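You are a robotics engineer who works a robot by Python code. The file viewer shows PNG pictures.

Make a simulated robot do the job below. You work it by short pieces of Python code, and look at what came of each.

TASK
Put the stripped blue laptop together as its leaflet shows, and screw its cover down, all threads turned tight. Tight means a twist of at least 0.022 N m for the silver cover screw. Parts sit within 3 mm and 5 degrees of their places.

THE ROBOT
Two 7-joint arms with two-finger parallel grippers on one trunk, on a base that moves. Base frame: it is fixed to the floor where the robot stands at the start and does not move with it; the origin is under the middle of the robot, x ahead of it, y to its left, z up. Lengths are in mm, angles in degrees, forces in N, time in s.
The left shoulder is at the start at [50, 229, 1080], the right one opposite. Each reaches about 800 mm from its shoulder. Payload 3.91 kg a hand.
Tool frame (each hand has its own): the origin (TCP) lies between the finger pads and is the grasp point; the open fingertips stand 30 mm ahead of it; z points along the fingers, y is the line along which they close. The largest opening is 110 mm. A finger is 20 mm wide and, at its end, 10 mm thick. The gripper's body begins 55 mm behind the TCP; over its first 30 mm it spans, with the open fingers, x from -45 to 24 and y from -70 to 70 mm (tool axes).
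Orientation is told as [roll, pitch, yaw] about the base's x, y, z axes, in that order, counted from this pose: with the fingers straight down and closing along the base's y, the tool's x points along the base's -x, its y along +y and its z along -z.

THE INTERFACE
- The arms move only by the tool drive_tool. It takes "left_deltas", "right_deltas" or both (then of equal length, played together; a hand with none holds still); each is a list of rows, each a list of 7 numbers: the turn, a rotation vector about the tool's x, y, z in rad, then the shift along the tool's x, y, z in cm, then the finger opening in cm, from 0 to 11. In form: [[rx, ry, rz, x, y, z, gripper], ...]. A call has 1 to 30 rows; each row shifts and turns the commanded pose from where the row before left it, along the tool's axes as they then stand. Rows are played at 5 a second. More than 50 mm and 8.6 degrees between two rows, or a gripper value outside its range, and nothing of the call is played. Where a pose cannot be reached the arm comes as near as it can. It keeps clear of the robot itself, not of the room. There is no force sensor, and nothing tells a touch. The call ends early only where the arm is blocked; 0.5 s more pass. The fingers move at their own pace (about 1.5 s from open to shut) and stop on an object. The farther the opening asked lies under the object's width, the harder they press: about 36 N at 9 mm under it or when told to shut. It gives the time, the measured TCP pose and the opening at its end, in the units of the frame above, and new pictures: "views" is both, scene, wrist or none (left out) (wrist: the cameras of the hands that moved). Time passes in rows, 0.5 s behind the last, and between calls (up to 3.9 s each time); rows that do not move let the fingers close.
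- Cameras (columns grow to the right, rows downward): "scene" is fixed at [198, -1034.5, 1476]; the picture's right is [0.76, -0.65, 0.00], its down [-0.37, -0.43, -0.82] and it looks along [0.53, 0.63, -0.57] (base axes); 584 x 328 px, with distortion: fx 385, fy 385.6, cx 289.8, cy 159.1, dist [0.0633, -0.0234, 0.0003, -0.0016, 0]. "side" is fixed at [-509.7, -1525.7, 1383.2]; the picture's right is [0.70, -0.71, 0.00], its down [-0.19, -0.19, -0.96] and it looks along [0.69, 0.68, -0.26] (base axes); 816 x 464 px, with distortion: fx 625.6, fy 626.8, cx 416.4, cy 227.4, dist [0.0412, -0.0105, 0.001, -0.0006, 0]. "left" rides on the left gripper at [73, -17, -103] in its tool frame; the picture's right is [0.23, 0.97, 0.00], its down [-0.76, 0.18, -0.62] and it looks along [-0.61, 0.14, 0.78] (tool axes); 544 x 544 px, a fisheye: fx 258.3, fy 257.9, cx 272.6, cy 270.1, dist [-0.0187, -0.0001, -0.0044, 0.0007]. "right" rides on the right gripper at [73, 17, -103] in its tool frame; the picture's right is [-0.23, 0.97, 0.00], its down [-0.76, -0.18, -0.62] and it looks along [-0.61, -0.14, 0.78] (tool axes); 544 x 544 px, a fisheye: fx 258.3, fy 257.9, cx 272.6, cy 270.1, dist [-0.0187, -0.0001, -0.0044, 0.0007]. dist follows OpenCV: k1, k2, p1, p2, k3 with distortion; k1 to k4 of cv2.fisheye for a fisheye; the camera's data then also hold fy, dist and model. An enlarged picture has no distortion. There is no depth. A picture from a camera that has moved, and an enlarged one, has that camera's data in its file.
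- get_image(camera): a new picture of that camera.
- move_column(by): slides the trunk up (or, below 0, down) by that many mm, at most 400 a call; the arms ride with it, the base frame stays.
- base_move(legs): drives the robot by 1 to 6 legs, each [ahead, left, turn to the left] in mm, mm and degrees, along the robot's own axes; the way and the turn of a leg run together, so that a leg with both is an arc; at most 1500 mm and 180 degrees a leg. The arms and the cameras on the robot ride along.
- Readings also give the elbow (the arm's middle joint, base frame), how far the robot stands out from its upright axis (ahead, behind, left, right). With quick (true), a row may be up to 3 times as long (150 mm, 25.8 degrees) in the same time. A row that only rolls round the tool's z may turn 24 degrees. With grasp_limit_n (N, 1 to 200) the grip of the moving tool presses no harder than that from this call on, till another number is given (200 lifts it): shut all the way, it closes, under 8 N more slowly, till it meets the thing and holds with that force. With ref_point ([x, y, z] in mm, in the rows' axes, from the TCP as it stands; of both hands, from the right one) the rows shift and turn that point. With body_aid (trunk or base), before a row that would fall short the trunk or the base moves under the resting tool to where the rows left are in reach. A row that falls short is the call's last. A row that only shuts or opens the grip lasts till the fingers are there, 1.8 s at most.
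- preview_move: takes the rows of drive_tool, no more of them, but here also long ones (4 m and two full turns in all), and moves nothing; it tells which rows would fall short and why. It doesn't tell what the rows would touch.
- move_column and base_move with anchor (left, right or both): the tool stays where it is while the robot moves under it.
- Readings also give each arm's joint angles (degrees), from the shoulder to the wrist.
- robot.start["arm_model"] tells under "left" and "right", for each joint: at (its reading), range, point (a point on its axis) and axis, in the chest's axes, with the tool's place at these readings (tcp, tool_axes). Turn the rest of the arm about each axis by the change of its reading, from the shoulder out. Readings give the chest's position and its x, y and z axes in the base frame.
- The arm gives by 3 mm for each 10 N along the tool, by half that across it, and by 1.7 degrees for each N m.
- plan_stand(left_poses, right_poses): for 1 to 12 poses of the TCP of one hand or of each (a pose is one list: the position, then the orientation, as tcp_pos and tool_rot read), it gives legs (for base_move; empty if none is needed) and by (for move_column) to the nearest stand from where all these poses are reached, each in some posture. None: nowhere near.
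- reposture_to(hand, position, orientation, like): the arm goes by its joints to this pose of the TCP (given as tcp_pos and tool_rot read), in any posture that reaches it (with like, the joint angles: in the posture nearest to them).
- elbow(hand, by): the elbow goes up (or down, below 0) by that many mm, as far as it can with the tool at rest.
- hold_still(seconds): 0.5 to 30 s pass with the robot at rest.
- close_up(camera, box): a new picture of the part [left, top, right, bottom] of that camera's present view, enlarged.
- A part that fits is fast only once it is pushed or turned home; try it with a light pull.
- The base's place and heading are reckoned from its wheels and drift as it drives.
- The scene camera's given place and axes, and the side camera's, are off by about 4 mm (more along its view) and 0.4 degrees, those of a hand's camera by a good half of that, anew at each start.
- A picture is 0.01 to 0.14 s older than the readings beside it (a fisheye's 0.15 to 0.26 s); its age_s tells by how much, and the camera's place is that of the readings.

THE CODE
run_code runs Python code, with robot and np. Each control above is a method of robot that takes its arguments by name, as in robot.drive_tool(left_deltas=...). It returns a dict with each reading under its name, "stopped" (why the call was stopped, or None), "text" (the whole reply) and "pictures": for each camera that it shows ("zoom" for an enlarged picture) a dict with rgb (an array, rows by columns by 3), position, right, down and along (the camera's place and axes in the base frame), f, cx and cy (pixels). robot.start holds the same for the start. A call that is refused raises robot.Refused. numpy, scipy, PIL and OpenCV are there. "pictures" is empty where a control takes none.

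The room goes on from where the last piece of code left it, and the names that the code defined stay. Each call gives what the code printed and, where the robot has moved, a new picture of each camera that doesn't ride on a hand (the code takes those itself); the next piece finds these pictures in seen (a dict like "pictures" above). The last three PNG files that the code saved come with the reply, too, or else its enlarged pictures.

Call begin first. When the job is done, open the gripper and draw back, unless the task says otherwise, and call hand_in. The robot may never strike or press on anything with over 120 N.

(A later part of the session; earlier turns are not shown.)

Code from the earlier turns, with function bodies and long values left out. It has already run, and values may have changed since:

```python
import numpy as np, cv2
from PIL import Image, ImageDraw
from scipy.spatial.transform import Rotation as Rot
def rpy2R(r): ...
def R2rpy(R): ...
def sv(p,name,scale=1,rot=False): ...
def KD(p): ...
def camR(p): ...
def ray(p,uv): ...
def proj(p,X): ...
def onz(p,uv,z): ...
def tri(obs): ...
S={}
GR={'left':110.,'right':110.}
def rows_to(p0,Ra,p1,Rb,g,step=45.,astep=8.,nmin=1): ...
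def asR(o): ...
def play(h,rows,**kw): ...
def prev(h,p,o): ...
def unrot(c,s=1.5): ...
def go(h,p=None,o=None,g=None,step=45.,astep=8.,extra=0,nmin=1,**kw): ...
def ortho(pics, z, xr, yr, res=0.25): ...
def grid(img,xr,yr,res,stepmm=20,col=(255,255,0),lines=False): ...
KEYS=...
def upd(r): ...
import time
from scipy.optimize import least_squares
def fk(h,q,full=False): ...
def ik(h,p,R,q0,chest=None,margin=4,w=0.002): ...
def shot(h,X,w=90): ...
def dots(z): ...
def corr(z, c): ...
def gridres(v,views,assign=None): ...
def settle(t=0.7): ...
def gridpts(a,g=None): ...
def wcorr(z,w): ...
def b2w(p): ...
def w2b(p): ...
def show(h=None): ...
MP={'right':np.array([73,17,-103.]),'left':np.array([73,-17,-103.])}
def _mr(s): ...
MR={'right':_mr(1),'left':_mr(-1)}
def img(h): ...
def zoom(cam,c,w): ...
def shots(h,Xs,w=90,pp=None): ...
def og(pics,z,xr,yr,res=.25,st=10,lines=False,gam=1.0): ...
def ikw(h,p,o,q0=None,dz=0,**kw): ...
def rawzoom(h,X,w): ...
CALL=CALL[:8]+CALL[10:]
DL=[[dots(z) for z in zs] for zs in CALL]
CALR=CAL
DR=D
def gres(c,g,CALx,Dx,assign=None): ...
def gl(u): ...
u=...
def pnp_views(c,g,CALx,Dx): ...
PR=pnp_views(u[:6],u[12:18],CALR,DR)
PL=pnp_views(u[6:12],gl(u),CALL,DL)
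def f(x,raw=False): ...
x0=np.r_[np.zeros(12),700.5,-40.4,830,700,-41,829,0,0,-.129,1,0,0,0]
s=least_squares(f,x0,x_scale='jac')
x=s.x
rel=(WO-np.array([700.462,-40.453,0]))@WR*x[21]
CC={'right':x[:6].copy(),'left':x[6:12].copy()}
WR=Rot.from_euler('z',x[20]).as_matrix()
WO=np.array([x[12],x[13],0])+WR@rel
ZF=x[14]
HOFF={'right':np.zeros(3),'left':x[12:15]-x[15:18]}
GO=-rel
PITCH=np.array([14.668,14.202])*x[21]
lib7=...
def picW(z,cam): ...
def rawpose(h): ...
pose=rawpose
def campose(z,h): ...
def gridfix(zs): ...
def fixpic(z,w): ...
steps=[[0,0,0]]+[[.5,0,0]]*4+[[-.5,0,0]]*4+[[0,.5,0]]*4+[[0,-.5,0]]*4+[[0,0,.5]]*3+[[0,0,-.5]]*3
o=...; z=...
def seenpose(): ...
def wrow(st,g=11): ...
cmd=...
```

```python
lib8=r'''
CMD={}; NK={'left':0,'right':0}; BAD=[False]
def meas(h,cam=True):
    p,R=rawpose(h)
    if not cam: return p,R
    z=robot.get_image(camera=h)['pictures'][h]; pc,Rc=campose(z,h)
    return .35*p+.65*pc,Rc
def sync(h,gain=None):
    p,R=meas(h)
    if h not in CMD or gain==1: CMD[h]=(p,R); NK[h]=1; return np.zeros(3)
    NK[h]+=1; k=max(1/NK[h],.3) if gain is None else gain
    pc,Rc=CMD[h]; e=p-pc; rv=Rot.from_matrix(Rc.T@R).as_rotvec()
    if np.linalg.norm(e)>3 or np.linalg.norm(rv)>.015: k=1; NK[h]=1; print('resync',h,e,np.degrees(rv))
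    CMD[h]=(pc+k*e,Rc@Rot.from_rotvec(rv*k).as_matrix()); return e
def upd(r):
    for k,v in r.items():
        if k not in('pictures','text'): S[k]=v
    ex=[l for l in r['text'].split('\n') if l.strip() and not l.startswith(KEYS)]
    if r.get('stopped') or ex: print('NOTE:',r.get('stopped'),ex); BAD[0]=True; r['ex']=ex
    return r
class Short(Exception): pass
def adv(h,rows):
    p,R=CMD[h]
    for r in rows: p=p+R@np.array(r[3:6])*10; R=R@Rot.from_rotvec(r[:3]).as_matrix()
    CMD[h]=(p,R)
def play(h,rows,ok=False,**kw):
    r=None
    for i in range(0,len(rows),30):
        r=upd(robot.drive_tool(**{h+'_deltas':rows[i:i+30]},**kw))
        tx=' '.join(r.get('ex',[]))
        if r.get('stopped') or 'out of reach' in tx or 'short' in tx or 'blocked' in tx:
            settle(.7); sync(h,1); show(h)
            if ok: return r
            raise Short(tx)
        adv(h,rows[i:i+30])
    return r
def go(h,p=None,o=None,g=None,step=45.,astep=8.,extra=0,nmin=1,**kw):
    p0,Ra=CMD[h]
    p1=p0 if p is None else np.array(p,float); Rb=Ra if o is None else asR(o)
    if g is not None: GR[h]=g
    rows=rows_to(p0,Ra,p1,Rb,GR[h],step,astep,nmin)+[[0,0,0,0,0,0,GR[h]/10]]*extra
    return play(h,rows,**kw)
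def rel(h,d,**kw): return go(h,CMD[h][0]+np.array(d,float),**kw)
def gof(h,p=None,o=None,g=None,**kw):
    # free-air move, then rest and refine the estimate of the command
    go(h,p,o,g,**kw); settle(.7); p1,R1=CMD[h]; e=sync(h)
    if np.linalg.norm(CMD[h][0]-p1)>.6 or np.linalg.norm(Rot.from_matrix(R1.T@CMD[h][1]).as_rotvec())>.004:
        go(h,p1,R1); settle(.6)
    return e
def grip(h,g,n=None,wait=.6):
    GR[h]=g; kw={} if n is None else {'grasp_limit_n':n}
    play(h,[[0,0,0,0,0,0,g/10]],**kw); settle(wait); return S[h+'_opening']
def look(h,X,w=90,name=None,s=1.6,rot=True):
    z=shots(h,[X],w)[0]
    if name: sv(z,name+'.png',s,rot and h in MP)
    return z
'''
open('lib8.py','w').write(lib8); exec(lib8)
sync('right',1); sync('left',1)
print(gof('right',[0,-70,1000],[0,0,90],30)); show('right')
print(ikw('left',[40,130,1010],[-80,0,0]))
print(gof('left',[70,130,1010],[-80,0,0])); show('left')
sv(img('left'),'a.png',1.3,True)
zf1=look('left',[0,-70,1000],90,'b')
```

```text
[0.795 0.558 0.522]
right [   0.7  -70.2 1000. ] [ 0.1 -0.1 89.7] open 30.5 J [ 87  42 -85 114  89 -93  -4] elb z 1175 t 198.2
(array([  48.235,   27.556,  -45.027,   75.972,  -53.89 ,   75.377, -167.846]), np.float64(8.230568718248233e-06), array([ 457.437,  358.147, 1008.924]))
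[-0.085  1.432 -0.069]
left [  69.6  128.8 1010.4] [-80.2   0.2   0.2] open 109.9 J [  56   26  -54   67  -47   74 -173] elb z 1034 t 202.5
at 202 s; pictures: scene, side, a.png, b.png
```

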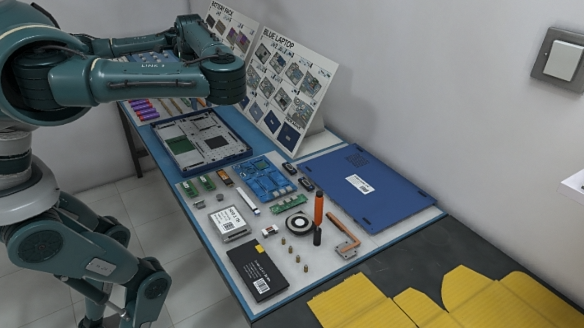

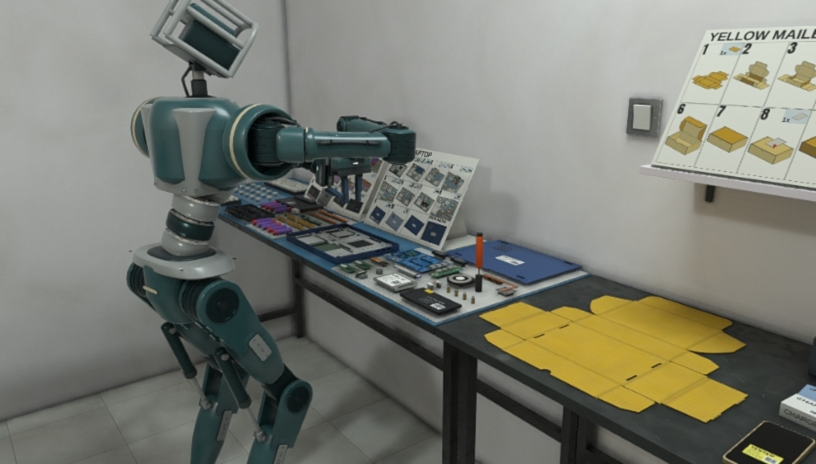

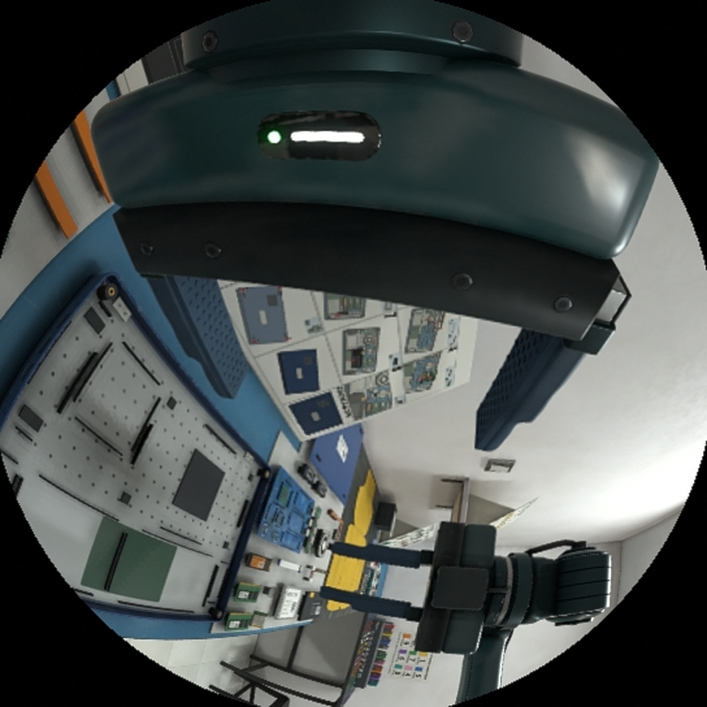

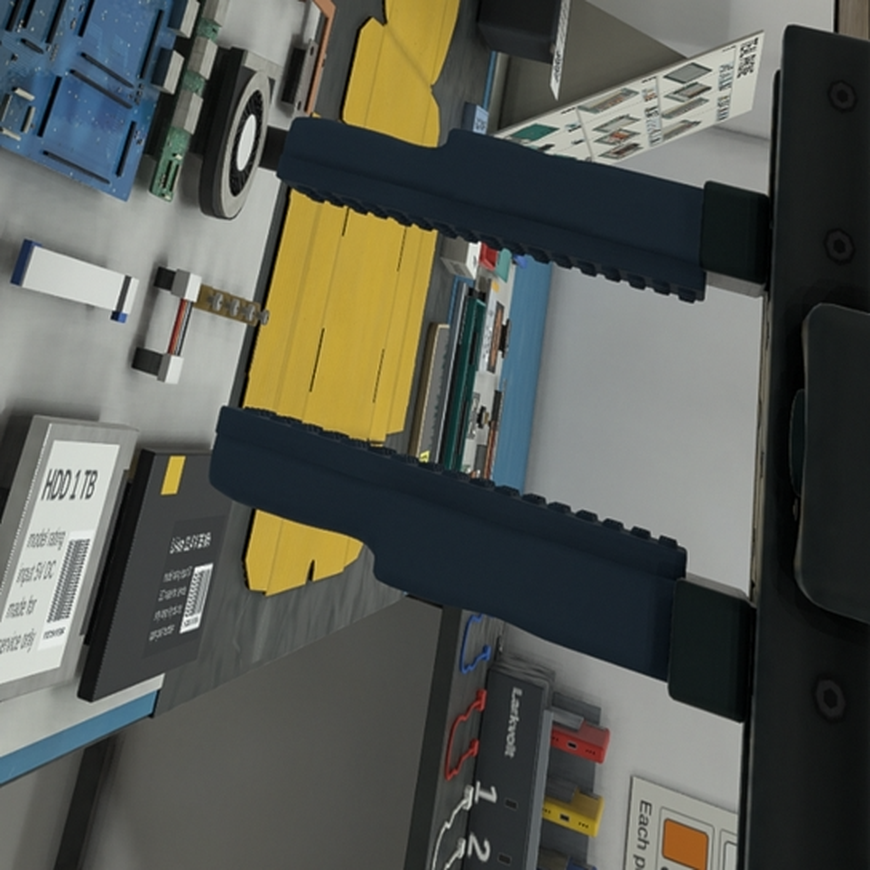

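```python
lib9=r'''
def plane(pics,O,U,V,ur,vr,res=.15,st=10,gam=1.,lines=True):
    # picture: right=+U, up=+V
    us=np.arange(ur[0],ur[1],res); vs=np.arange(vr[1],vr[0],-res); A,B=np.meshgrid(us,vs)
    P=np.array(O,float)+A.reshape(-1,1)*np.array(U,float)+B.reshape(-1,1)*np.array(V,float)
    out=np.zeros((*A.shape,3),np.uint8); best=np.zeros(A.shape)
    for p in (pics if isinstance(pics,list) else [pics]):
        uv=proj(p,P).reshape(*A.shape,2).astype(np.float32); H,W=p['rgb'].shape[:2]
        m=np.minimum(np.minimum(uv[...,0],W-1-uv[...,0]),np.minimum(uv[...,1],H-1-uv[...,1]))
        im=cv2.remap(p['rgb'],uv[...,0],uv[...,1],cv2.INTER_CUBIC); k=m>best; out[k]=im[k]; best[k]=m[k]
    if gam!=1: out=(255*(out/255.)**gam).astype(np.uint8)
    if not st: return out
    im=Image.fromarray(out); d=ImageDraw.Draw(im); col=(255,255,0)
    uu=np.arange(np.ceil(ur[0]/st)*st,ur[1],st); vv=np.arange(np.ceil(vr[0]/st)*st,vr[1],st)
    for a in uu: x=(a-ur[0])/res; d.line([(x,0),(x,8)],fill=col); d.text((x-8,10),'%g'%a,fill=col)
    for b in vv: y=(vr[1]-b)/res; d.line([(0,y),(8,y)],fill=col); d.text((10,y-5),'%g'%b,fill=col)
    if lines:
        for a in uu:
            for b in vv:
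                x=(a-ur[0])/res;y=(vr[1]-b)/res; d.line([(x-2,y),(x+2,y)],fill=col); d.line([(x,y-2),(x,y+2)],fill=col)
    return np.array(im)
def vview(z,X,half=40,n=800,gam=1.):
    # upright pinhole view aimed at X
    X=np.array(X,float); a=X-z['position']; a/=np.linalg.norm(a)
    U=np.cross(a,[0,0,1.]); 
    if np.linalg.norm(U)<.3: U=np.array([0,-1.,0])-a*(-a[1])
    U/=np.linalg.norm(U); V=np.cross(U,a)
    return plane(z,X,U,V,(-half,half),(-half*.75,half*.75),2*half/n,0,gam)
'''
open('lib9.py','w').write(lib9); exec(lib9)
p,R=CMD['right']
sv(plane(zf1,p+[0,10,0],[1,0,0],[0,0,1],(-45,45),(-40,60),.12,5,.5),'a.png')
z2=look('left',[35,45,832],70); sv(vview(z2,[35,45,832],50,1000,.6),'b.png')
z3=look('left',[-60,20,832],70); sv(vview(z3,[-60,20,832],50,1000,.6),'c.png')
```

```text
at 202 s; pictures: a.png, b.png, c.png
```

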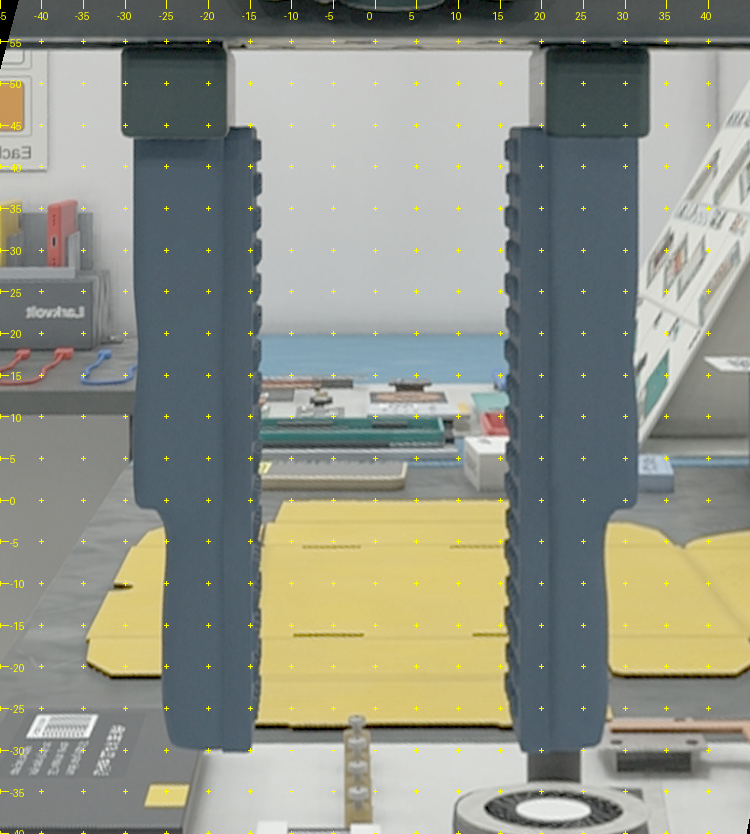

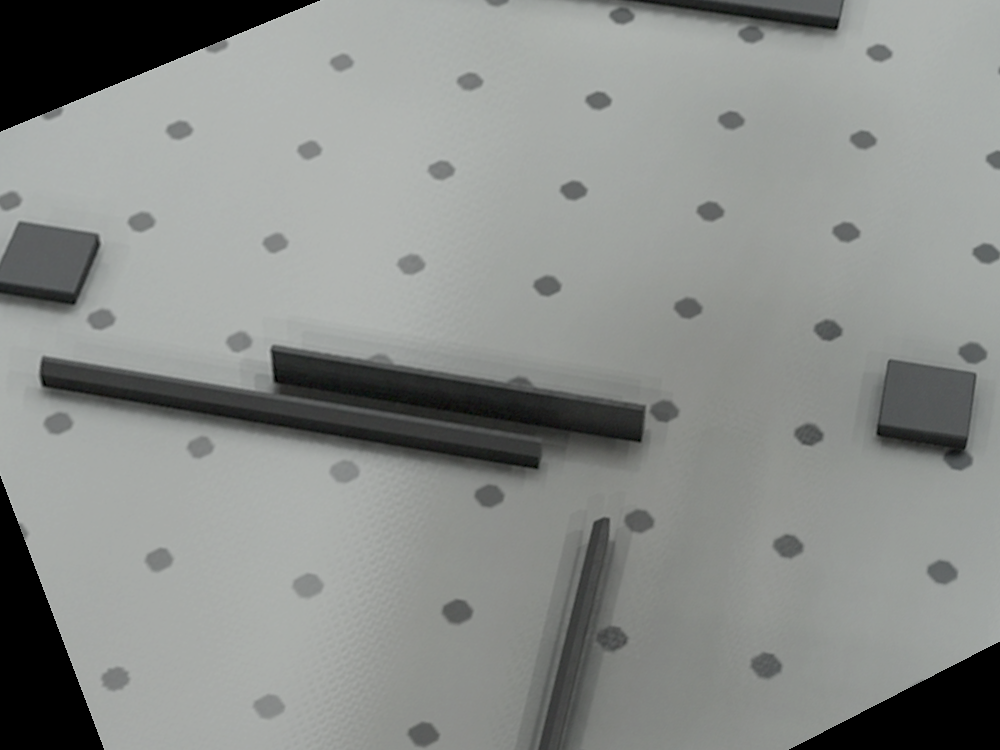

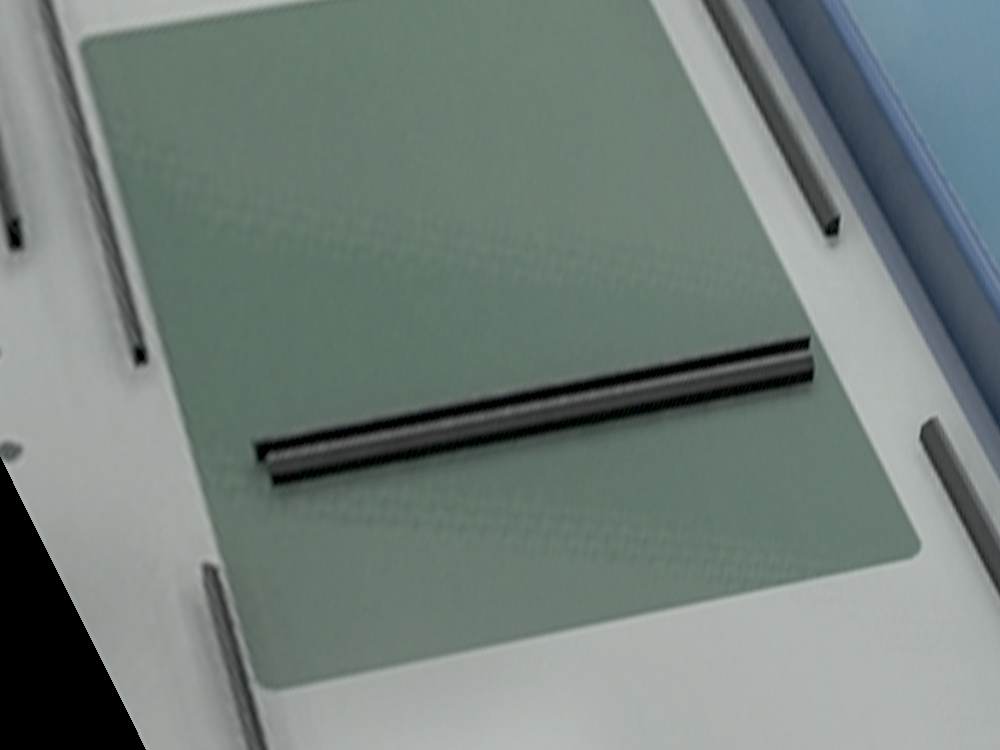

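```python
gof('left',[-20,280,1060],[0,0,0])
def camover(h,X,zt,yaw=0):
    R=rpy2R([0,0,yaw]); p=np.array([X[0],X[1],zt])-np.r_[(R@MP[h])[:2],0]; return p
CH={}
for nm,X,T in [('fan',(30,100),[(70,135),(10,135),(55,85)]),('mb',(20,-47),[(70,-47),(10,-47),(37,20),(37,-120)]),('hdd',(-63,100),[(-60,135),(-60,70),(-30,25),(20,90)]),('bat',(-63,-90),[(-60,-135),(-60,-70),(-50,10),(20,-90)])]:
    gof('right',camover('right',X,930),[0,0,0],110); 
    zs=shots('right',[[*t,830] for t in T],110); w=gridfix(zs); print(nm,w[:3],np.degrees(w[3:]))
    CH[nm]=[fixpic(z,w) for z in zs]
sv(og(CH['fan'],ZF,(-20,115),(35,165),.125,5,gam=.7),'a.png')
sv(og(CH['mb'],ZF,(-35,115),(-165,60),.16,5,gam=.7),'b.png')
```

```text
resync right [-1.661 -1.189 -2.278] [ 0.094 -0.078 -0.24 ]
fan [-1.438  0.556  0.014] [ 0.1   -0.039 -0.021]
mb [0.063 0.691 0.177] [-0.017 -0.118 -0.064]
hdd [0.344 0.225 0.292] [-0.068 -0.167 -0.117]
bat [-0.377 -0.033  0.018] [-0.053 -0.069  0.005]
at 220 s; pictures: scene, side, a.png, b.png
```

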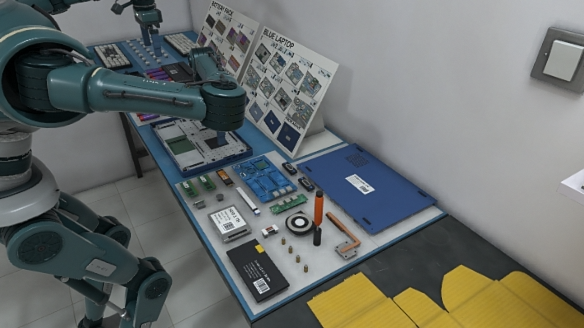

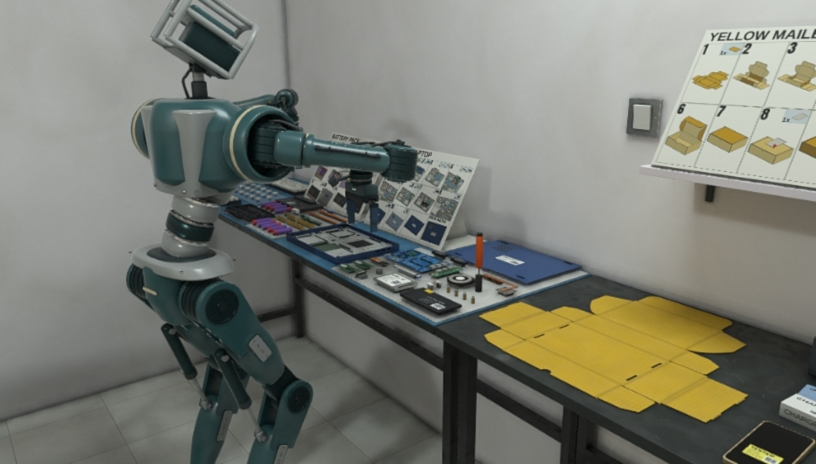

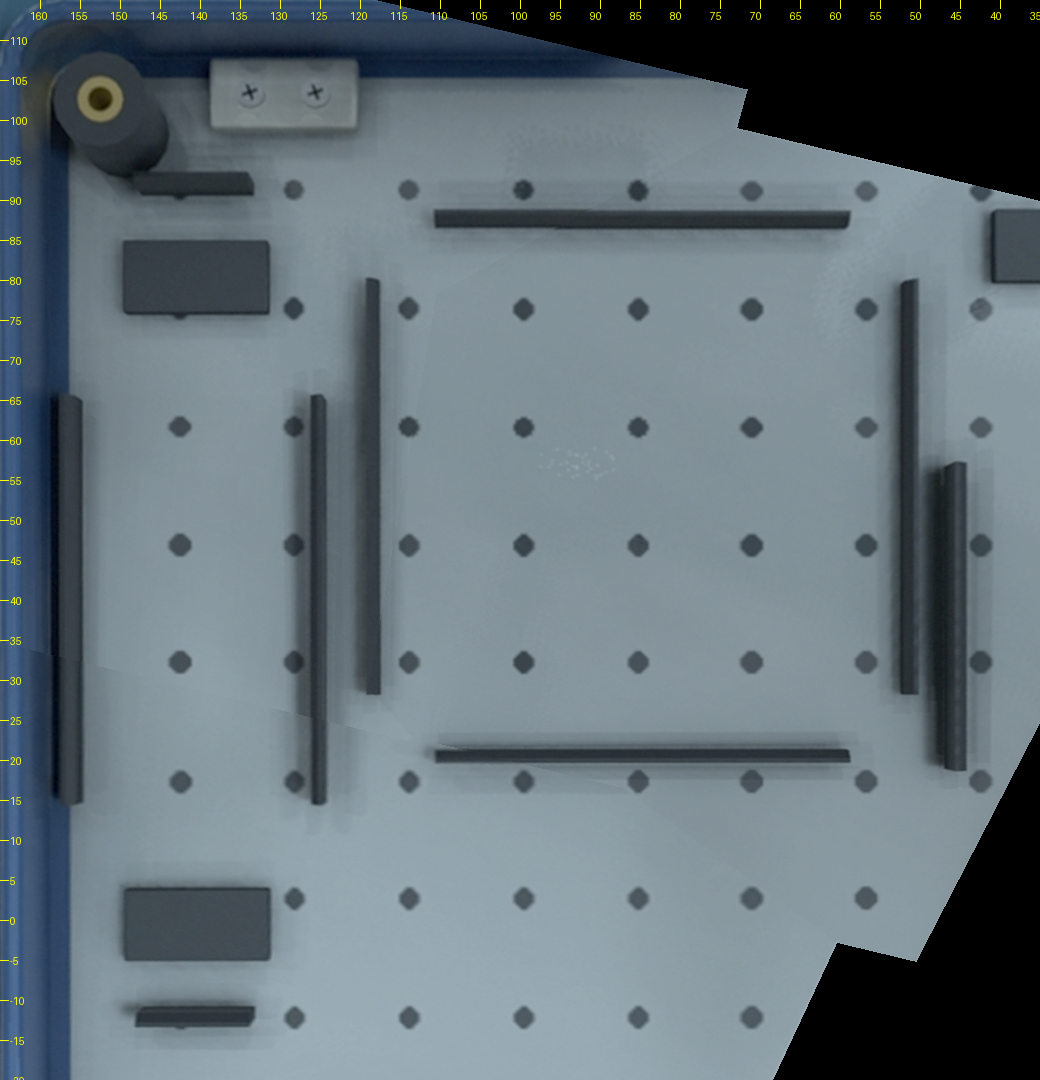

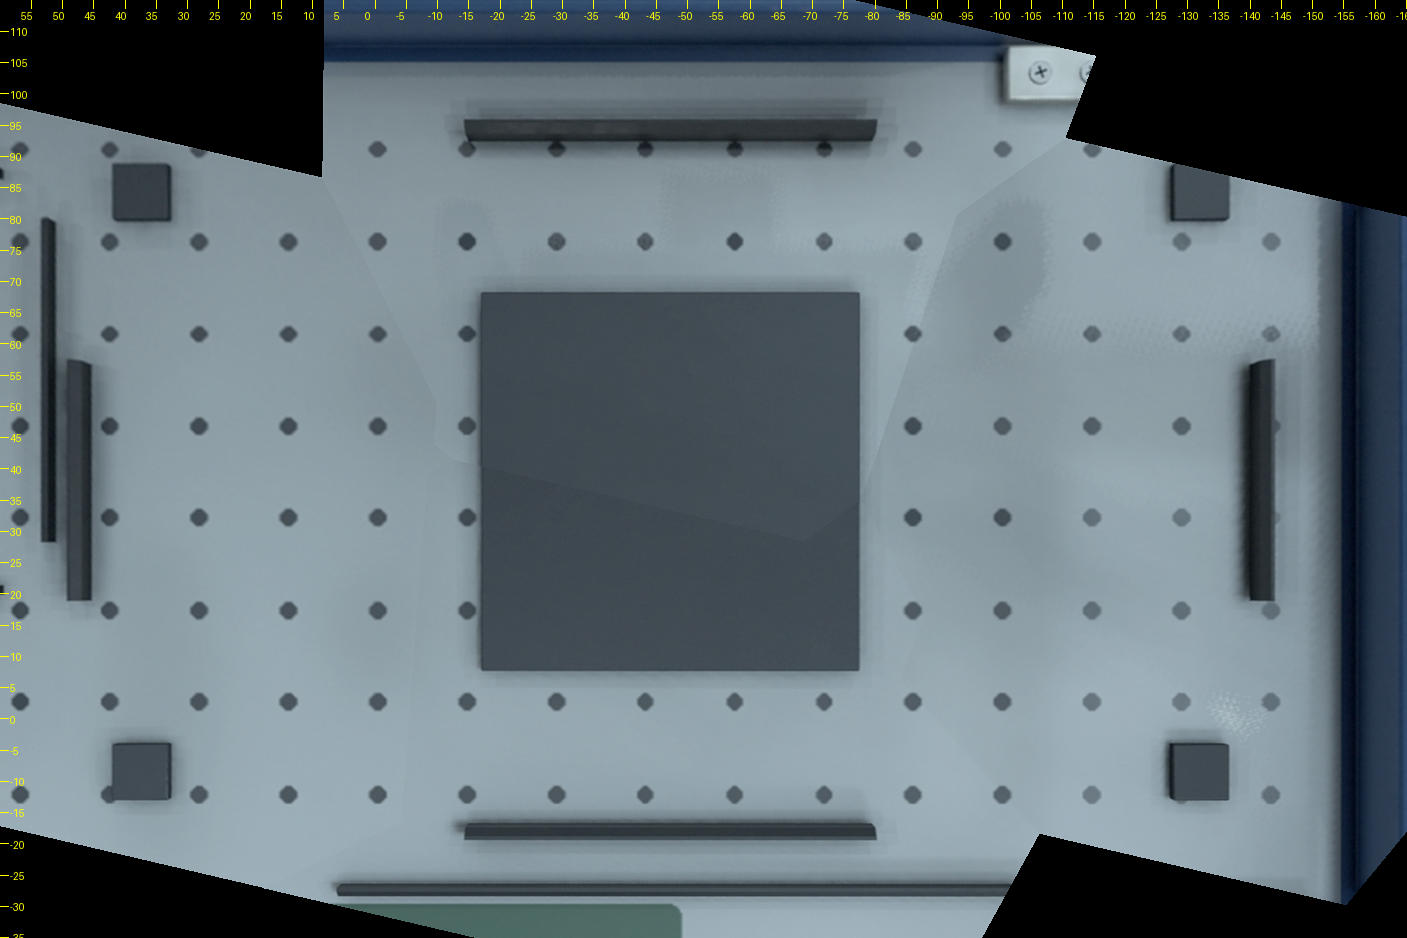

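```python
lib10=r'''
from scipy.ndimage import gaussian_filter1d, map_coordinates
from scipy.signal import find_peaks
def prof(pics,z,ax,rng,span,res=.05):
    # colour profile along axis ax (0=x,1=y) averaged over span on the other axis
    U=[1,0,0] if ax==0 else [0,1,0]; V=[0,1,0] if ax==0 else [1,0,0]
    a=plane(pics,[0,0,z],U,V,rng,span,res,0).astype(float)
    return rng[0]+res*np.arange(a.shape[1]),np.median(a,0)
def edges(pics,z,ax,rng,span,thr=12,sig=2.5):
    t,c=prof(pics,z,ax,rng,span); d=gaussian_filter1d(c,sig,axis=0,order=1)/.05
    m=np.linalg.norm(d,axis=1)/1.732; pk,_=find_peaks(m,height=thr,prominence=thr*.6)
    return [(round(float(t[k]),2),int(m[k]*np.sign(d[k].sum()))) for k in pk]
'''
open('lib10.py','w').write(lib10); exec(lib10)
for nm,key,ax,cs,span in [('fan x','fan',0,(21,87.5),(70,95)),('fan y','fan',1,(51,118),(33,45)),('io y','fan',1,(125,156),(35,45)),('io x','fan',0,(-12,92),(135,141)),
  ('mb x','mb',0,(-18,94),(-55,-45)),('mb y','mb',1,(-142,47),(35,45)),('hdd x','hdd',0,(-100,-28),(60,80)),('hdd y','hdd',1,(23,127),(-75,-55)),('spL y','hdd',1,(131,154),(-70,-50)),('spL x','hdd',0,(-86,-30),(137,147)),
  ('bat x','bat',0,(-101,-27),(-90,-60)),('bat y','bat',1,(-125,21),(-75,-55)),('spR y','bat',1,(-152,-129),(-70,-50)),('spR x','bat',0,(-86,-30),(-146,-136))]:
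    print(nm,[edges(CH[key],ZF,ax,(c-5,c+5),span,25) for c in cs],CH[key][0]['position'])
sv(og(CH['hdd'],ZF,(-115,-15),(5,165),.125,5,gam=.7),'a.png')
sv(og(CH['bat'],ZF,(-115,-15),(-165,35),.14,5,gam=.7),'b.png')
```

```text
fan x [[(17.6, -34), (19.7, -131), (20.3, -34), (21.45, 107), (22.1, 47), (23.55, 31)], [(86.4, -131), (88.75, 119)]] [  31.151  101.507 1035.569]
fan y [[(49.5, 28), (50.85, -34), (52.6, 54), (53.7, 51)], [(117.5, -123), (120.65, 34)]] [  31.151  101.507 1035.569]
io y [[(120.6, 34), (124.2, -79), (126.25, 62), (128.2, 47)], [(154.7, -119), (157.65, -58), (158.7, 67)]] [  31.151  101.507 1035.569]
io x [[(-16.15, -29), (-14.5, -28), (-13.35, -154), (-10.7, 85), (-9.95, 55)], [(90.55, -94), (93.6, 87)]] [  31.151  101.507 1035.569]
mb x [[(-21.55, -29), (-19.35, -146), (-18.75, -49), (-17.35, 27), (-16.6, 91), (-15.95, 61)], [(91.1, -27), (92.45, -77), (96.0, 65)]] [  20.64   -45.923 1035.933]
mb y [[(-143.95, -117), (-138.25, 56)], [(45.4, -114), (49.45, 30), (51.1, -85)]] [  20.64   -45.923 1035.933]
hdd x [[(-101.85, -112), (-101.25, -65), (-99.7, 160)], [(-28.9, -138), (-26.85, 127)]] [ -63.564  100.766 1036.247]
hdd y [[(19.55, -155), (20.1, 57), (20.8, -108), (22.8, 111), (23.5, -68), (24.9, -39), (26.25, 62)], [(126.4, -141), (129.7, 53), (131.1, -97)]] [ -63.564  100.766 1036.247]
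spL y [[(126.4, -134), (129.65, 50), (131.15, -93), (132.2, -38), (132.95, 88), (133.8, 70)], [(153.5, -149), (156.1, -32), (156.8, 25)]] [ -63.564  100.766 1036.247]
spL x [[(-87.7, -121), (-87.05, -28), (-85.8, 131)], [(-30.95, -118), (-28.95, 122)]] [ -63.564  100.766 1036.247]
bat x [[(-105.4, 146), (-102.9, -129), (-102.3, -45), (-100.75, 171)], [(-28.75, -25), (-27.9, -154), (-25.8, 126)]] [ -63.77   -89.717 1033.974]
bat y [[(-129.85, -52), (-128.4, 92), (-126.8, -115), (-123.95, 116)], [(20.25, -35), (21.2, 38), (23.8, -27), (25.45, 31)]] [ -63.77   -89.717 1033.974]
spR y [[(-154.35, 66), (-151.7, 103), (-151.05, 92)], [(-131.35, -205), (-130.65, 49), (-129.95, -68), (-128.4, 90), (-126.8, -114), (-124.65, 67)]] [ -63.77   -89.717 1033.974]
spR x [[(-87.65, -147), (-87.05, -73), (-85.75, 172), (-85.0, 30)], [(-30.95, -146), (-28.9, 113)]] [ -63.77   -89.717 1033.974]
at 220 s; pictures: a.png, b.png
```

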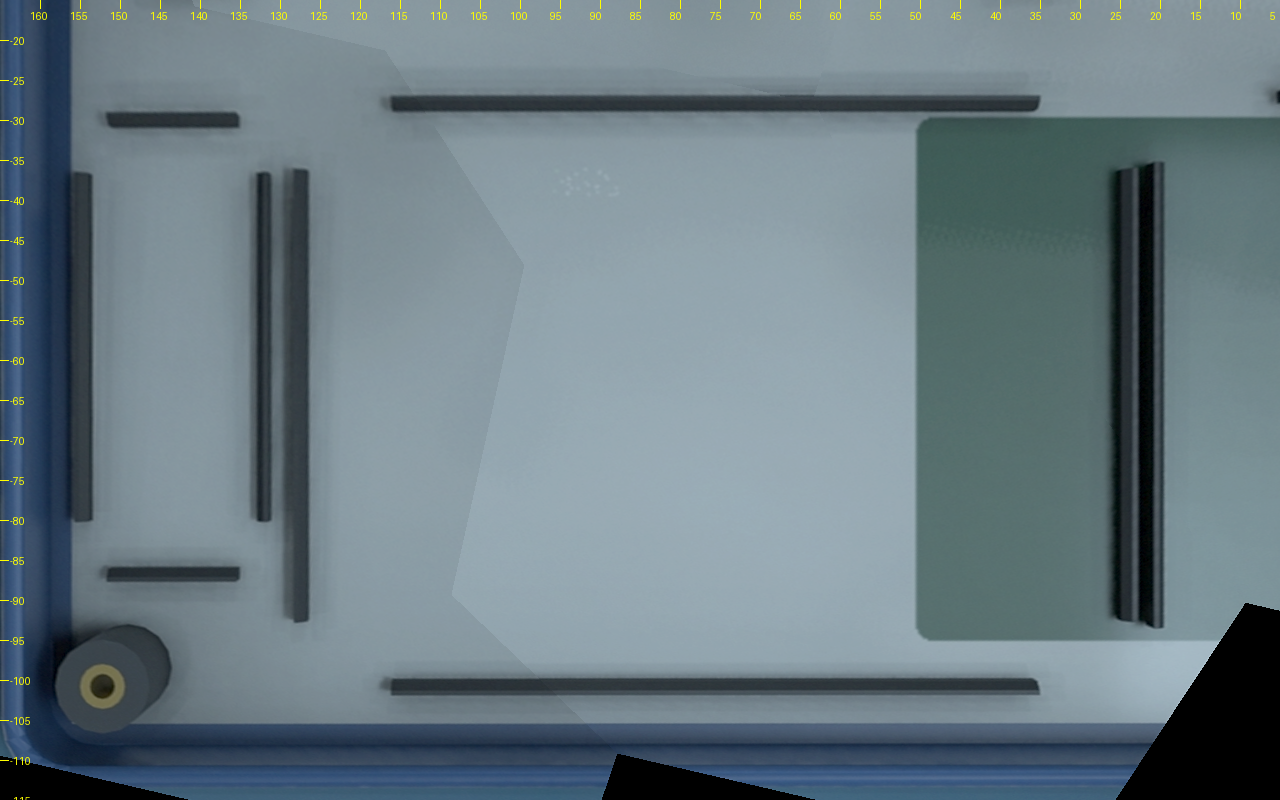

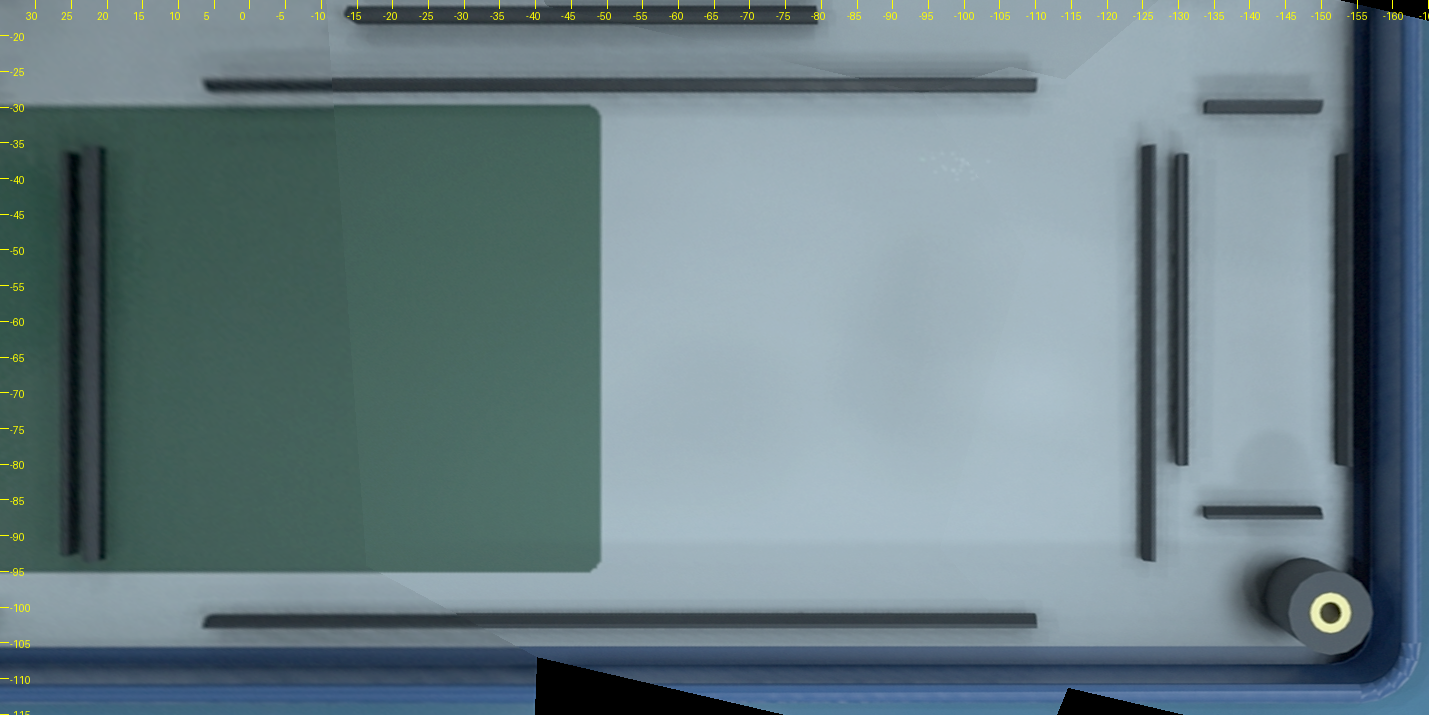

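```python
PK={'fan':(53.95,85.05),'io':(39.95,140.3),'mb':(37.9,-47.3),'hdd':(-64.3,75.7),'bat':(-64.3,-51.8),'spL':(-58.4,143.3),'spR':(-58.4,-141.7)}
ST={}
def station(nm,p,o,T,w=100,h='right'):
    gof(h,p,o); ST[nm]=shots(h,[[*t,830] for t in T],w); show(h)
gof('right',[50,-200,1005],[0,0,0])
station('a',[120,-235,950],[0,0,0],[(100,-230),(40,-230),(100,-310),(40,-310),(150,-290),(-20,-240),(-20,-320)])
station('b',[130,-390,950],[0,0,0],[(100,-330),(40,-330),(95,-410),(40,-410),(150,-370),(55,-490),(-15,-400),(-15,-470)])
gof('right',[120,-390,1005],[0,0,0])
station('c',[140,-540,1005],[0,0,0],[(60,-420),(55,-490),(130,-530),(110,-600),(-10,-470),(-10,-550),(-10,-600)],80)
station('d',[10,-540,1005],[0,0,0],[(60,-420),(55,-490),(130,-530),(100,-600),(-10,-470),(-10,-560),(-90,-520),(-90,-590),(-90,-420)],80)
station('e',[10,-390,1005],[0,0,0],[(80,-330),(70,-410),(55,-490),(-15,-330),(-15,-400),(-15,-470),(-90,-390),(-90,-300),(-90,-500)],80)
station('f',[20,-250,950],[0,0,0],[(80,-230),(80,-320),(0,-230),(0,-320),(-75,-225),(-85,-295),(-115,-225),(-70,-380)],100)
sv(og(ST['f'],830,(-140,140),(-400,-155),.4,20,gam=.8),'a.png')
```

```text
right [ 119.2 -233.6  949.5] [-0.1  0.  -0.2] open 109.9 J [ 81  59 -85  94  85 -88  48] elb z 1152 t 224.0
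right [ 129.  -389.2  949.7] [-0.1  0.  -0.3] open 109.9 J [ 79  73 -83  83  87 -86  24] elb z 1163 t 225.9
right [ 140.7 -538.3 1005.4] [ 0.  -0.1  0.2] open 109.9 J [ 83  74 -76  57  85 -94  -4] elb z 1173 t 230.2
resync right [ 3.03   0.177 -0.507] [-0.098 -0.02   0.298]
right [   8.6 -540.8 1004.9] [0.  0.  0.2] open 109.9 J [ 76 101 -76  92  93 -91   4] elb z 1191 t 233.3
resync right [-4.803 -2.696  2.17 ] [-0.013  0.172 -0.205]
right [   8.6 -389.4 1003.6] [0.  0.  0.2] open 109.9 J [ 74  94 -71 113  92 -92  33] elb z 1181 t 236.6
resync right [ 2.935  1.17  -1.824] [-0.072 -0.012 -0.206]
right [  18.7 -249.9  948.2] [ 0.   0.  -0.2] open 109.9 J [ 73  73 -78 118  84 -89  58] elb z 1147 t 239.5
at 240 s; pictures: scene, side, a.png
```

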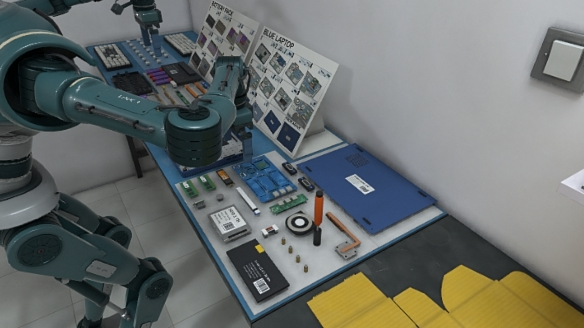

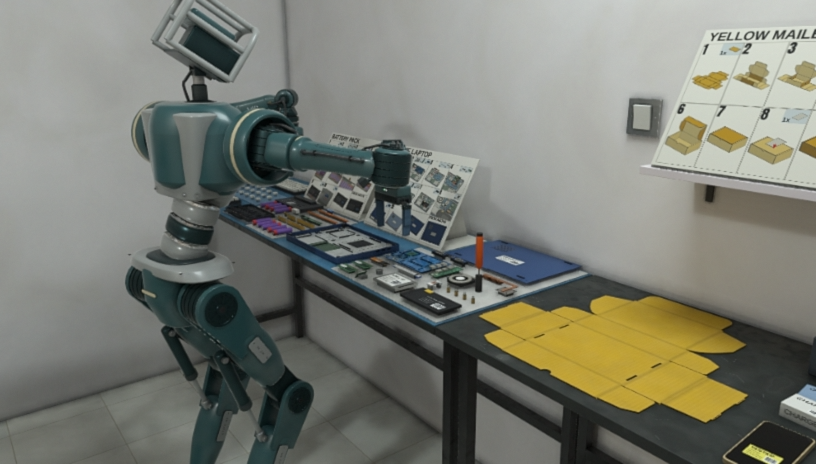

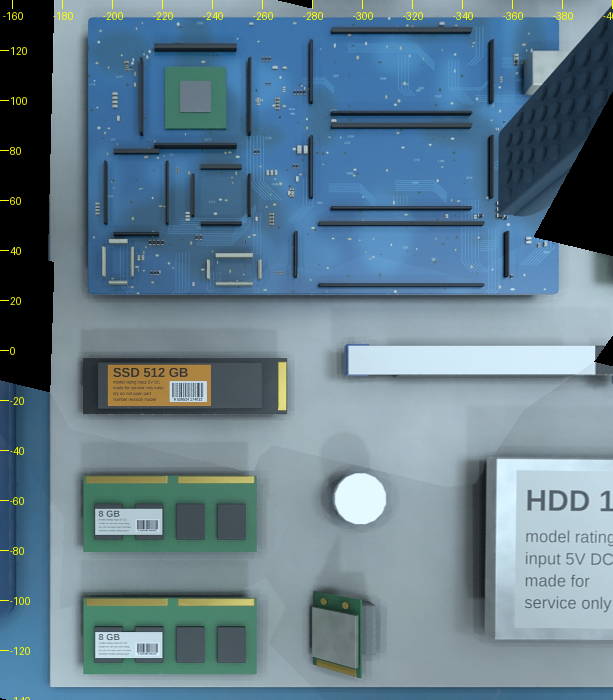

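```python
def rows_to(p0,Ra,p1,Rb,g,step=45.,astep=8.,nmin=1,taper=True):
    rv=Rot.from_matrix(Ra.T@Rb).as_rotvec(); ang=np.degrees(np.linalg.norm(rv)); L=np.linalg.norm(p1-p0)
    n=int(max(nmin,np.ceil(L/step),np.ceil(ang/astep)))
    fr=[1./n]*n
    if taper:
        eq=max(L,ang*4)/n; tail=[]; rem=fr.pop(); 
        while rem*n*eq>2.5: tail.append(rem*.55); rem*=.45
        fr+=tail+[rem]
    rows=[];R=Ra.copy()
    for f in fr:
        rows.append([*(rv*f),*(R.T@((p1-p0)*f)/10),g/10.]);R=R@Rot.from_rotvec(rv*f).as_matrix()
    return [[float(x) for x in r] for r in rows]
for tp in (False,True):
  for p in ([120,-250,1005],[120,-400,1005],[10,-400,1005],[10,-250,1005],[10,-100,1005],[10,-250,950]):
    p0,R0_=CMD['right']; play('right',rows_to(p0,R0_,np.array(p,float),R0_,110,taper=tp)); settle(.7)
    m,Rm_=meas('right'); print(tp,np.round(m-CMD['right'][0],1),np.round(np.degrees(Rot.from_matrix(Rm_@R0_.T).as_rotvec()),2),S['chest position'],S['robot x, y, heading'])
```

```text
False [-2.6  0.4  0.6] [ 0.1   0.04 -0.33] [224.0, -25.9, 1174.8] [224.3, -30.1, 5.4]
False [-3.4 -0.2  1.2] [ 0.05  0.01 -0.37] [223.6, -25.3, 1179.1] [224.3, -30.1, 5.4]
False [-2.2  0.2  1.1] [ 0.02 -0.01 -0.26] [224.2, -26.1, 1173.4] [224.3, -30.1, 5.4]
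False [-4.1  1.2  0.8] [-0.03 -0.01 -0.25] [223.9, -25.2, 1178.0] [224.3, -30.1, 5.4]
False [ 0.   0.4 -1.1] [-0.03 -0.03 -0.26] [223.4, -24.0, 1172.9] [224.3, -30.1, 5.4]
False [ 0.  -0.2 -0.3] [-0.1  -0.04 -0.23] [224.3, -25.6, 1178.2] [224.3, -30.1, 5.4]
True [-1.9  1.8  1.2] [-0.03 -0.03 -0.18] [224.3, -25.6, 1178.2] [224.3, -30.1, 5.4]
True [-1.4  0.1  0.5] [-0.22 -0.1  -0.21] [223.3, -24.2, 1179.3] [224.3, -30.1, 5.4]
True [-1.2 -0.2 -0.3] [-0.04 -0.01 -0.22] [223.3, -24.2, 1179.3] [224.3, -30.1, 5.4]
True [-1.7  1.7  0.4] [-0.02  0.04 -0.18] [223.6, -26.4, 1182.1] [224.3, -30.1, 5.4]
True [-1.  -0.9  0.6] [-0.01 -0.06 -0.29] [223.6, -26.4, 1181.7] [224.3, -30.1, 5.4]
True [-0.8  2.3  1.6] [-0.    0.04 -0.22] [223.6, -26.4, 1181.7] [224.3, -30.1, 5.4]
at 266 s; pictures: scene, side
```

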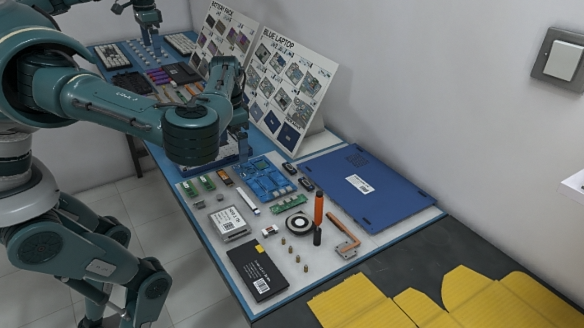

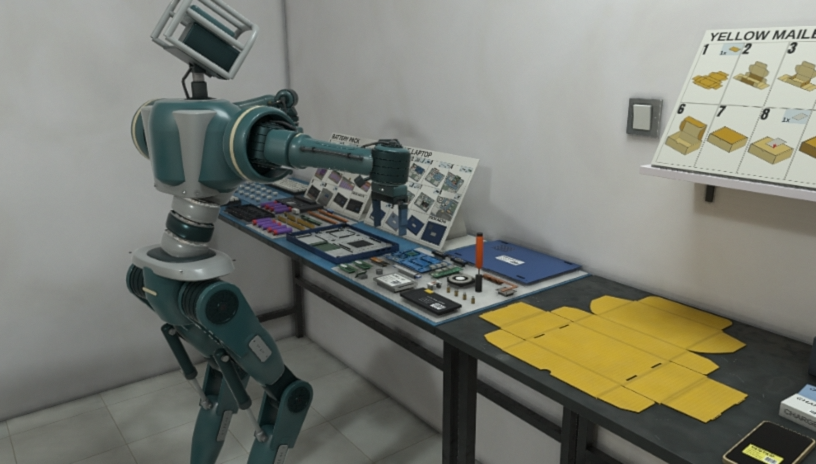

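```python
lib11=r'''
def sync(h,gain=None):
    p,R=meas(h)
    if h not in CMD or gain==1: CMD[h]=(p,R); NK[h]=1; return np.zeros(3)
    NK[h]+=1; k=max(1/NK[h],.45) if gain is None else gain
    pc,Rc=CMD[h]; e=p-pc; rv=Rot.from_matrix(Rc.T@R).as_rotvec()
    if np.linalg.norm(e)>4 or np.linalg.norm(rv)>.015: k=1; NK[h]=1; print('resync',h,e,np.degrees(rv))
    CMD[h]=(pc+k*e,Rc@Rot.from_rotvec(rv*k).as_matrix()); return e
def rows_to(p0,Ra,p1,Rb,g,step=45.,astep=8.,nmin=1,taper=True):
    rv=Rot.from_matrix(Ra.T@Rb).as_rotvec(); ang=np.degrees(np.linalg.norm(rv)); L=np.linalg.norm(p1-p0)
    n=int(max(nmin,np.ceil(L/step),np.ceil(ang/astep)))
    fr=[1./n]*n
    if taper:
        eq=max(L,ang*4)/n; tail=[]; rem=fr.pop()
        while rem*n*eq>2.5: tail.append(rem*.55); rem*=.45
        fr+=tail+[rem]
    rows=[];R=Ra.copy()
    for f in fr:
        rows.append([*(rv*f),*(R.T@((p1-p0)*f)/10),g/10.]);R=R@Rot.from_rotvec(rv*f).as_matrix()
    return [[float(x) for x in r] for r in rows]
def gray(a): return cv2.cvtColor(a,cv2.COLOR_RGB2GRAY)
def fingermask(q):
    # True where the picture is not the gripper itself (rough)
    return None
def match(A,B,z,xr,yr,res=.15,win=16,srch=40,thr=.85,maxn=500):
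    a=ortho(A,z,xr,yr,res);b=ortho(B,z,xr,yr,res)
    ga=gray(a);gb=gray(b); k=np.ones((2*win+9,)*2,np.uint8)
    ma=cv2.erode((a.max(2)>0).astype(np.uint8),k);mb=cv2.erode((b.max(2)>0).astype(np.uint8),k)
    ga=cv2.GaussianBlur(ga,(0,0),1.2);gb=cv2.GaussianBlur(gb,(0,0),1.2)
    c=cv2.goodFeaturesToTrack(ga,maxn,.01,12,mask=ma&mb,blockSize=9)
    PA=[];PB=[]
    if c is None: return np.zeros((0,3)),np.zeros((0,3))
    H,W=ga.shape
    for u,v in c.reshape(-1,2).astype(int):
        if u<win or v<win or u>=W-win or v>=H-win: continue
        u0,v0=max(u-win-srch,0),max(v-win-srch,0)
        r=cv2.matchTemplate(gb[v0:v+win+srch+1,u0:u+win+srch+1],ga[v-win:v+win+1,u-win:u+win+1],cv2.TM_CCOEFF_NORMED)
        _,mx,_,(i,j)=cv2.minMaxLoc(r)
        if mx<thr or i<1 or j<1 or i>=r.shape[1]-1 or j>=r.shape[0]-1: continue
        r2=r.copy();r2[max(j-5,0):j+6,max(i-5,0):i+6]=0
        if r2.max()>mx-.05: continue
        di=.5*(r[j,i-1]-r[j,i+1])/(r[j,i-1]-2*mx+r[j,i+1]);dj=.5*(r[j-1,i]-r[j+1,i])/(r[j-1,i]-2*mx+r[j+1,i])
        PA.append([xr[1]-v*res,yr[1]-u*res,z]);PB.append([xr[1]-(v0+j+dj+win)*res,yr[1]-(u0+i+di+win)*res,z])
    return np.array(PA).reshape(-1,3),np.array(PB).reshape(-1,3)
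def unit(a): return a/np.linalg.norm(a,axis=-1,keepdims=True)
def tri2(oa,da,ob,db):
    n=np.cross(da,db); nn=np.linalg.norm(n,axis=1); n=n/nn[:,None]; w=ob-oa
    ta=np.einsum('ij,ij->i',np.cross(w,db),n)/nn; tb=np.einsum('ij,ij->i',np.cross(w,da),n)/nn
    return .5*(oa+da*ta[:,None]+ob+db*tb[:,None]), n@w
'''
open('lib11.py','w').write(lib11); exec(lib11)
t0=time.time()
keys=list(ST); PM={}
for i,a in enumerate(keys):
    for b in keys[i+1:]:
        PA,PB=match(ST[a],ST[b],833,(-135,175),(-630,-185),res=.2,win=12,srch=30,maxn=1200)
        if len(PA)>15:
            oa,ob=ST[a][0]['position'],ST[b][0]['position']; X,e=tri2(oa,unit(PA-oa),ob,unit(PB-ob))
            k=(np.abs(e-np.median(e))<1)&(X[:,2]>818)&(X[:,2]<850); PM[a,b]=(PA[k],PB[k]); print(a,b,k.sum(),len(PA),np.median(e).round(2),np.percentile(X[k,2],[10,50,90]))
print(time.time()-t0)
```

```text
a b 171 179 -0.62 [834.744 835.321 840.348]
a c 192 215 -0.56 [833.557 834.166 835.546]
a d 23 46 -0.05 [834.445 834.879 837.314]
a e 102 129 0.7 [836.851 837.037 839.469]
a f 366 371 -0.52 [838.738 839.751 842.941]
b c 251 260 -0.04 [832.243 832.725 838.585]
b d 106 114 0.7 [833.518 838.237 839.116]
b e 226 283 -0.11 [838.938 840.988 845.568]
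b f 151 160 -2.16 [835.542 836.02  836.792]
c d 105 113 -0.19 [833.618 835.007 839.645]
c e 144 159 -2.46 [834.526 834.954 840.049]
c f 172 175 -2.76 [834.166 834.495 835.324]
d e 264 265 -1.96 [833.445 837.564 838.244]
d f 19 22 -2.03 [832.139 834.879 836.278]
e f 229 232 -0.22 [835.437 837.95  840.889]
63.2307562828064
at 266 s; pictures: none, as the robot has not moved
```

```python
def ba(ST,PM,mount=False,sp=.5,sr=.1):
    keys=list(ST); n=len(keys)
    def poses(x):
        out={}
        for i,k in enumerate(keys):
            q=ST[k][0]; w=x[6*i:6*i+6].copy()
            if mount: Rc=camR(q).T; w=w+np.r_[Rc@x[-6:-3],Rc@x[-3:]]
            out[k]=w
        return out
    def f(x,pts=False):
        W=poses(x); r=[];P={}
        for (a,b),(PA,PB) in PM.items():
            oa,ob=ST[a][0]['position'],ST[b][0]['position']
            X,e=tri2(oa+W[a][:3],Rot.from_rotvec(W[a][3:]).apply(unit(PA-oa)),ob+W[b][:3],Rot.from_rotvec(W[b][3:]).apply(unit(PB-ob)))
            r.append(np.tanh(e/.5)*.5/.12); P[a,b]=X
        if pts: return P,W,np.concatenate(r)*.12
        # same point seen in two pairs
        for (a,b),(a2,c),i,j in LINK: r.append(np.tanh((P[a,b][i,2]-P[a2,c][j,2])/1.5)*1.5/.5)
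        pr=x[:6*n].reshape(n,6)/np.r_[[sp]*3,[np.radians(sr)]*3]
        return np.r_[np.concatenate(r),pr.ravel(),(x[6*n:]/np.r_[[2]*3,[.01]*3] if mount else [])]
    LINK=[]; ks=list(PM)
    for m,k1 in enumerate(ks):
        for k2 in ks[m+1:]:
            if k1[0]==k2[0]:
                dd=np.linalg.norm(PM[k1][0][:,None]-PM[k2][0][None],axis=2); i,j=np.where(dd<.3)
                if len(i): LINK.append((k1,k2,i,j))
    x=np.zeros(6*n+(6 if mount else 0)); xs=np.tile([1,1,1,.003,.003,.003],len(x)//6)
    def f0(x):
        W=poses(x); r=[]
        for (a,b),(PA,PB) in PM.items():
            oa,ob=ST[a][0]['position'],ST[b][0]['position']
            r.append(tri2(oa+W[a][:3],Rot.from_rotvec(W[a][3:]).apply(unit(PA-oa)),ob+W[b][:3],Rot.from_rotvec(W[b][3:]).apply(unit(PB-ob)))[1]/.3)
        return np.r_[np.concatenate(r),x/xs]
    x=least_squares(f0,x,x_scale=xs).x
    s=least_squares(f,x,x_scale=xs); P,W,e=f(s.x,True)
    print('cost',s.cost,'med',np.median(np.abs(e)))
    for i,k in enumerate(keys): print(k,s.x[6*i:6*i+3],np.degrees(s.x[6*i+3:6*i+6]))
    if mount: print('mount',s.x[-6:-3],np.degrees(s.x[-3:]))
    return P,W
P1,W1=ba(ST,PM); P2,W2=ba(ST,PM,True)
for k in PM: print(k,np.percentile(P1[k][:,2],[10,50,90]),np.percentile(P2[k][:,2],[10,50,90]))
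```

```text
cost 1663.104295772371 med 0.05025279557338388
a [ 0.243  0.064 -0.202] [-0.021  0.064 -0.028]
b [ 0.162 -0.13   0.878] [ 0.019 -0.076  0.035]
c [-0.652  1.003  0.961] [-0.003 -0.177 -0.052]
d [ 1.406  1.26  -0.296] [ 0.055  0.117 -0.144]
e [-0.485 -0.925 -0.809] [ 0.08   0.08  -0.024]
f [-0.674 -1.271 -0.532] [0.052 0.118 0.019]
cost 1655.5114283454313 med 0.050213362960442966
a [ 0.597 -0.054 -0.191] [-0.051  0.041  0.004]
b [-0.065 -0.284  0.368] [-0.012 -0.09   0.067]
c [-0.976  0.662 -0.053] [-0.033 -0.192 -0.02 ]
d [ 1.078  1.42  -0.16 ] [ 0.03   0.103 -0.113]
e [-0.254 -0.754 -0.274] [0.051 0.059 0.006]
f [-0.38 -0.99  0.31] [0.02  0.095 0.05 ]
mount [0.028 0.206 0.108] [ 0.56  -0.108  0.243]
('a', 'b') [835.206 835.337 839.359] [834.343 835.069 838.797]
('a', 'c') [835.262 835.448 837.081] [834.246 835.229 837.08 ]
('a', 'd') [835.294 835.712 838.584] [834.12  834.964 839.315]
('a', 'e') [835.137 835.352 838.265] [834.342 834.95  838.093]
('a', 'f') [835.123 836.032 840.992] [834.563 835.998 841.705]
('b', 'c') [835.205 835.643 841.135] [834.369 835.349 841.058]
('b', 'd') [835.323 840.56  840.976] [834.573 840.664 840.971]
('b', 'e') [835.245 835.584 841.18 ] [834.249 835.161 840.867]
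('b', 'f') [835.315 835.375 836.115] [834.62  835.09  835.824]
('c', 'd') [835.117 835.768 841.158] [833.873 835.226 840.707]
('c', 'e') [835.292 835.531 840.454] [834.634 835.081 840.179]
('c', 'f') [835.29  835.434 836.428] [834.712 835.22  836.183]
('d', 'e') [835.901 840.718 841.09 ] [835.417 841.113 841.919]
('d', 'f') [833.95  835.789 838.184] [834.323 835.496 838.918]
('e', 'f') [835.299 838.08  841.092] [834.574 838.279 841.917]
at 266 s; pictures: none, as the robot has not moved
```

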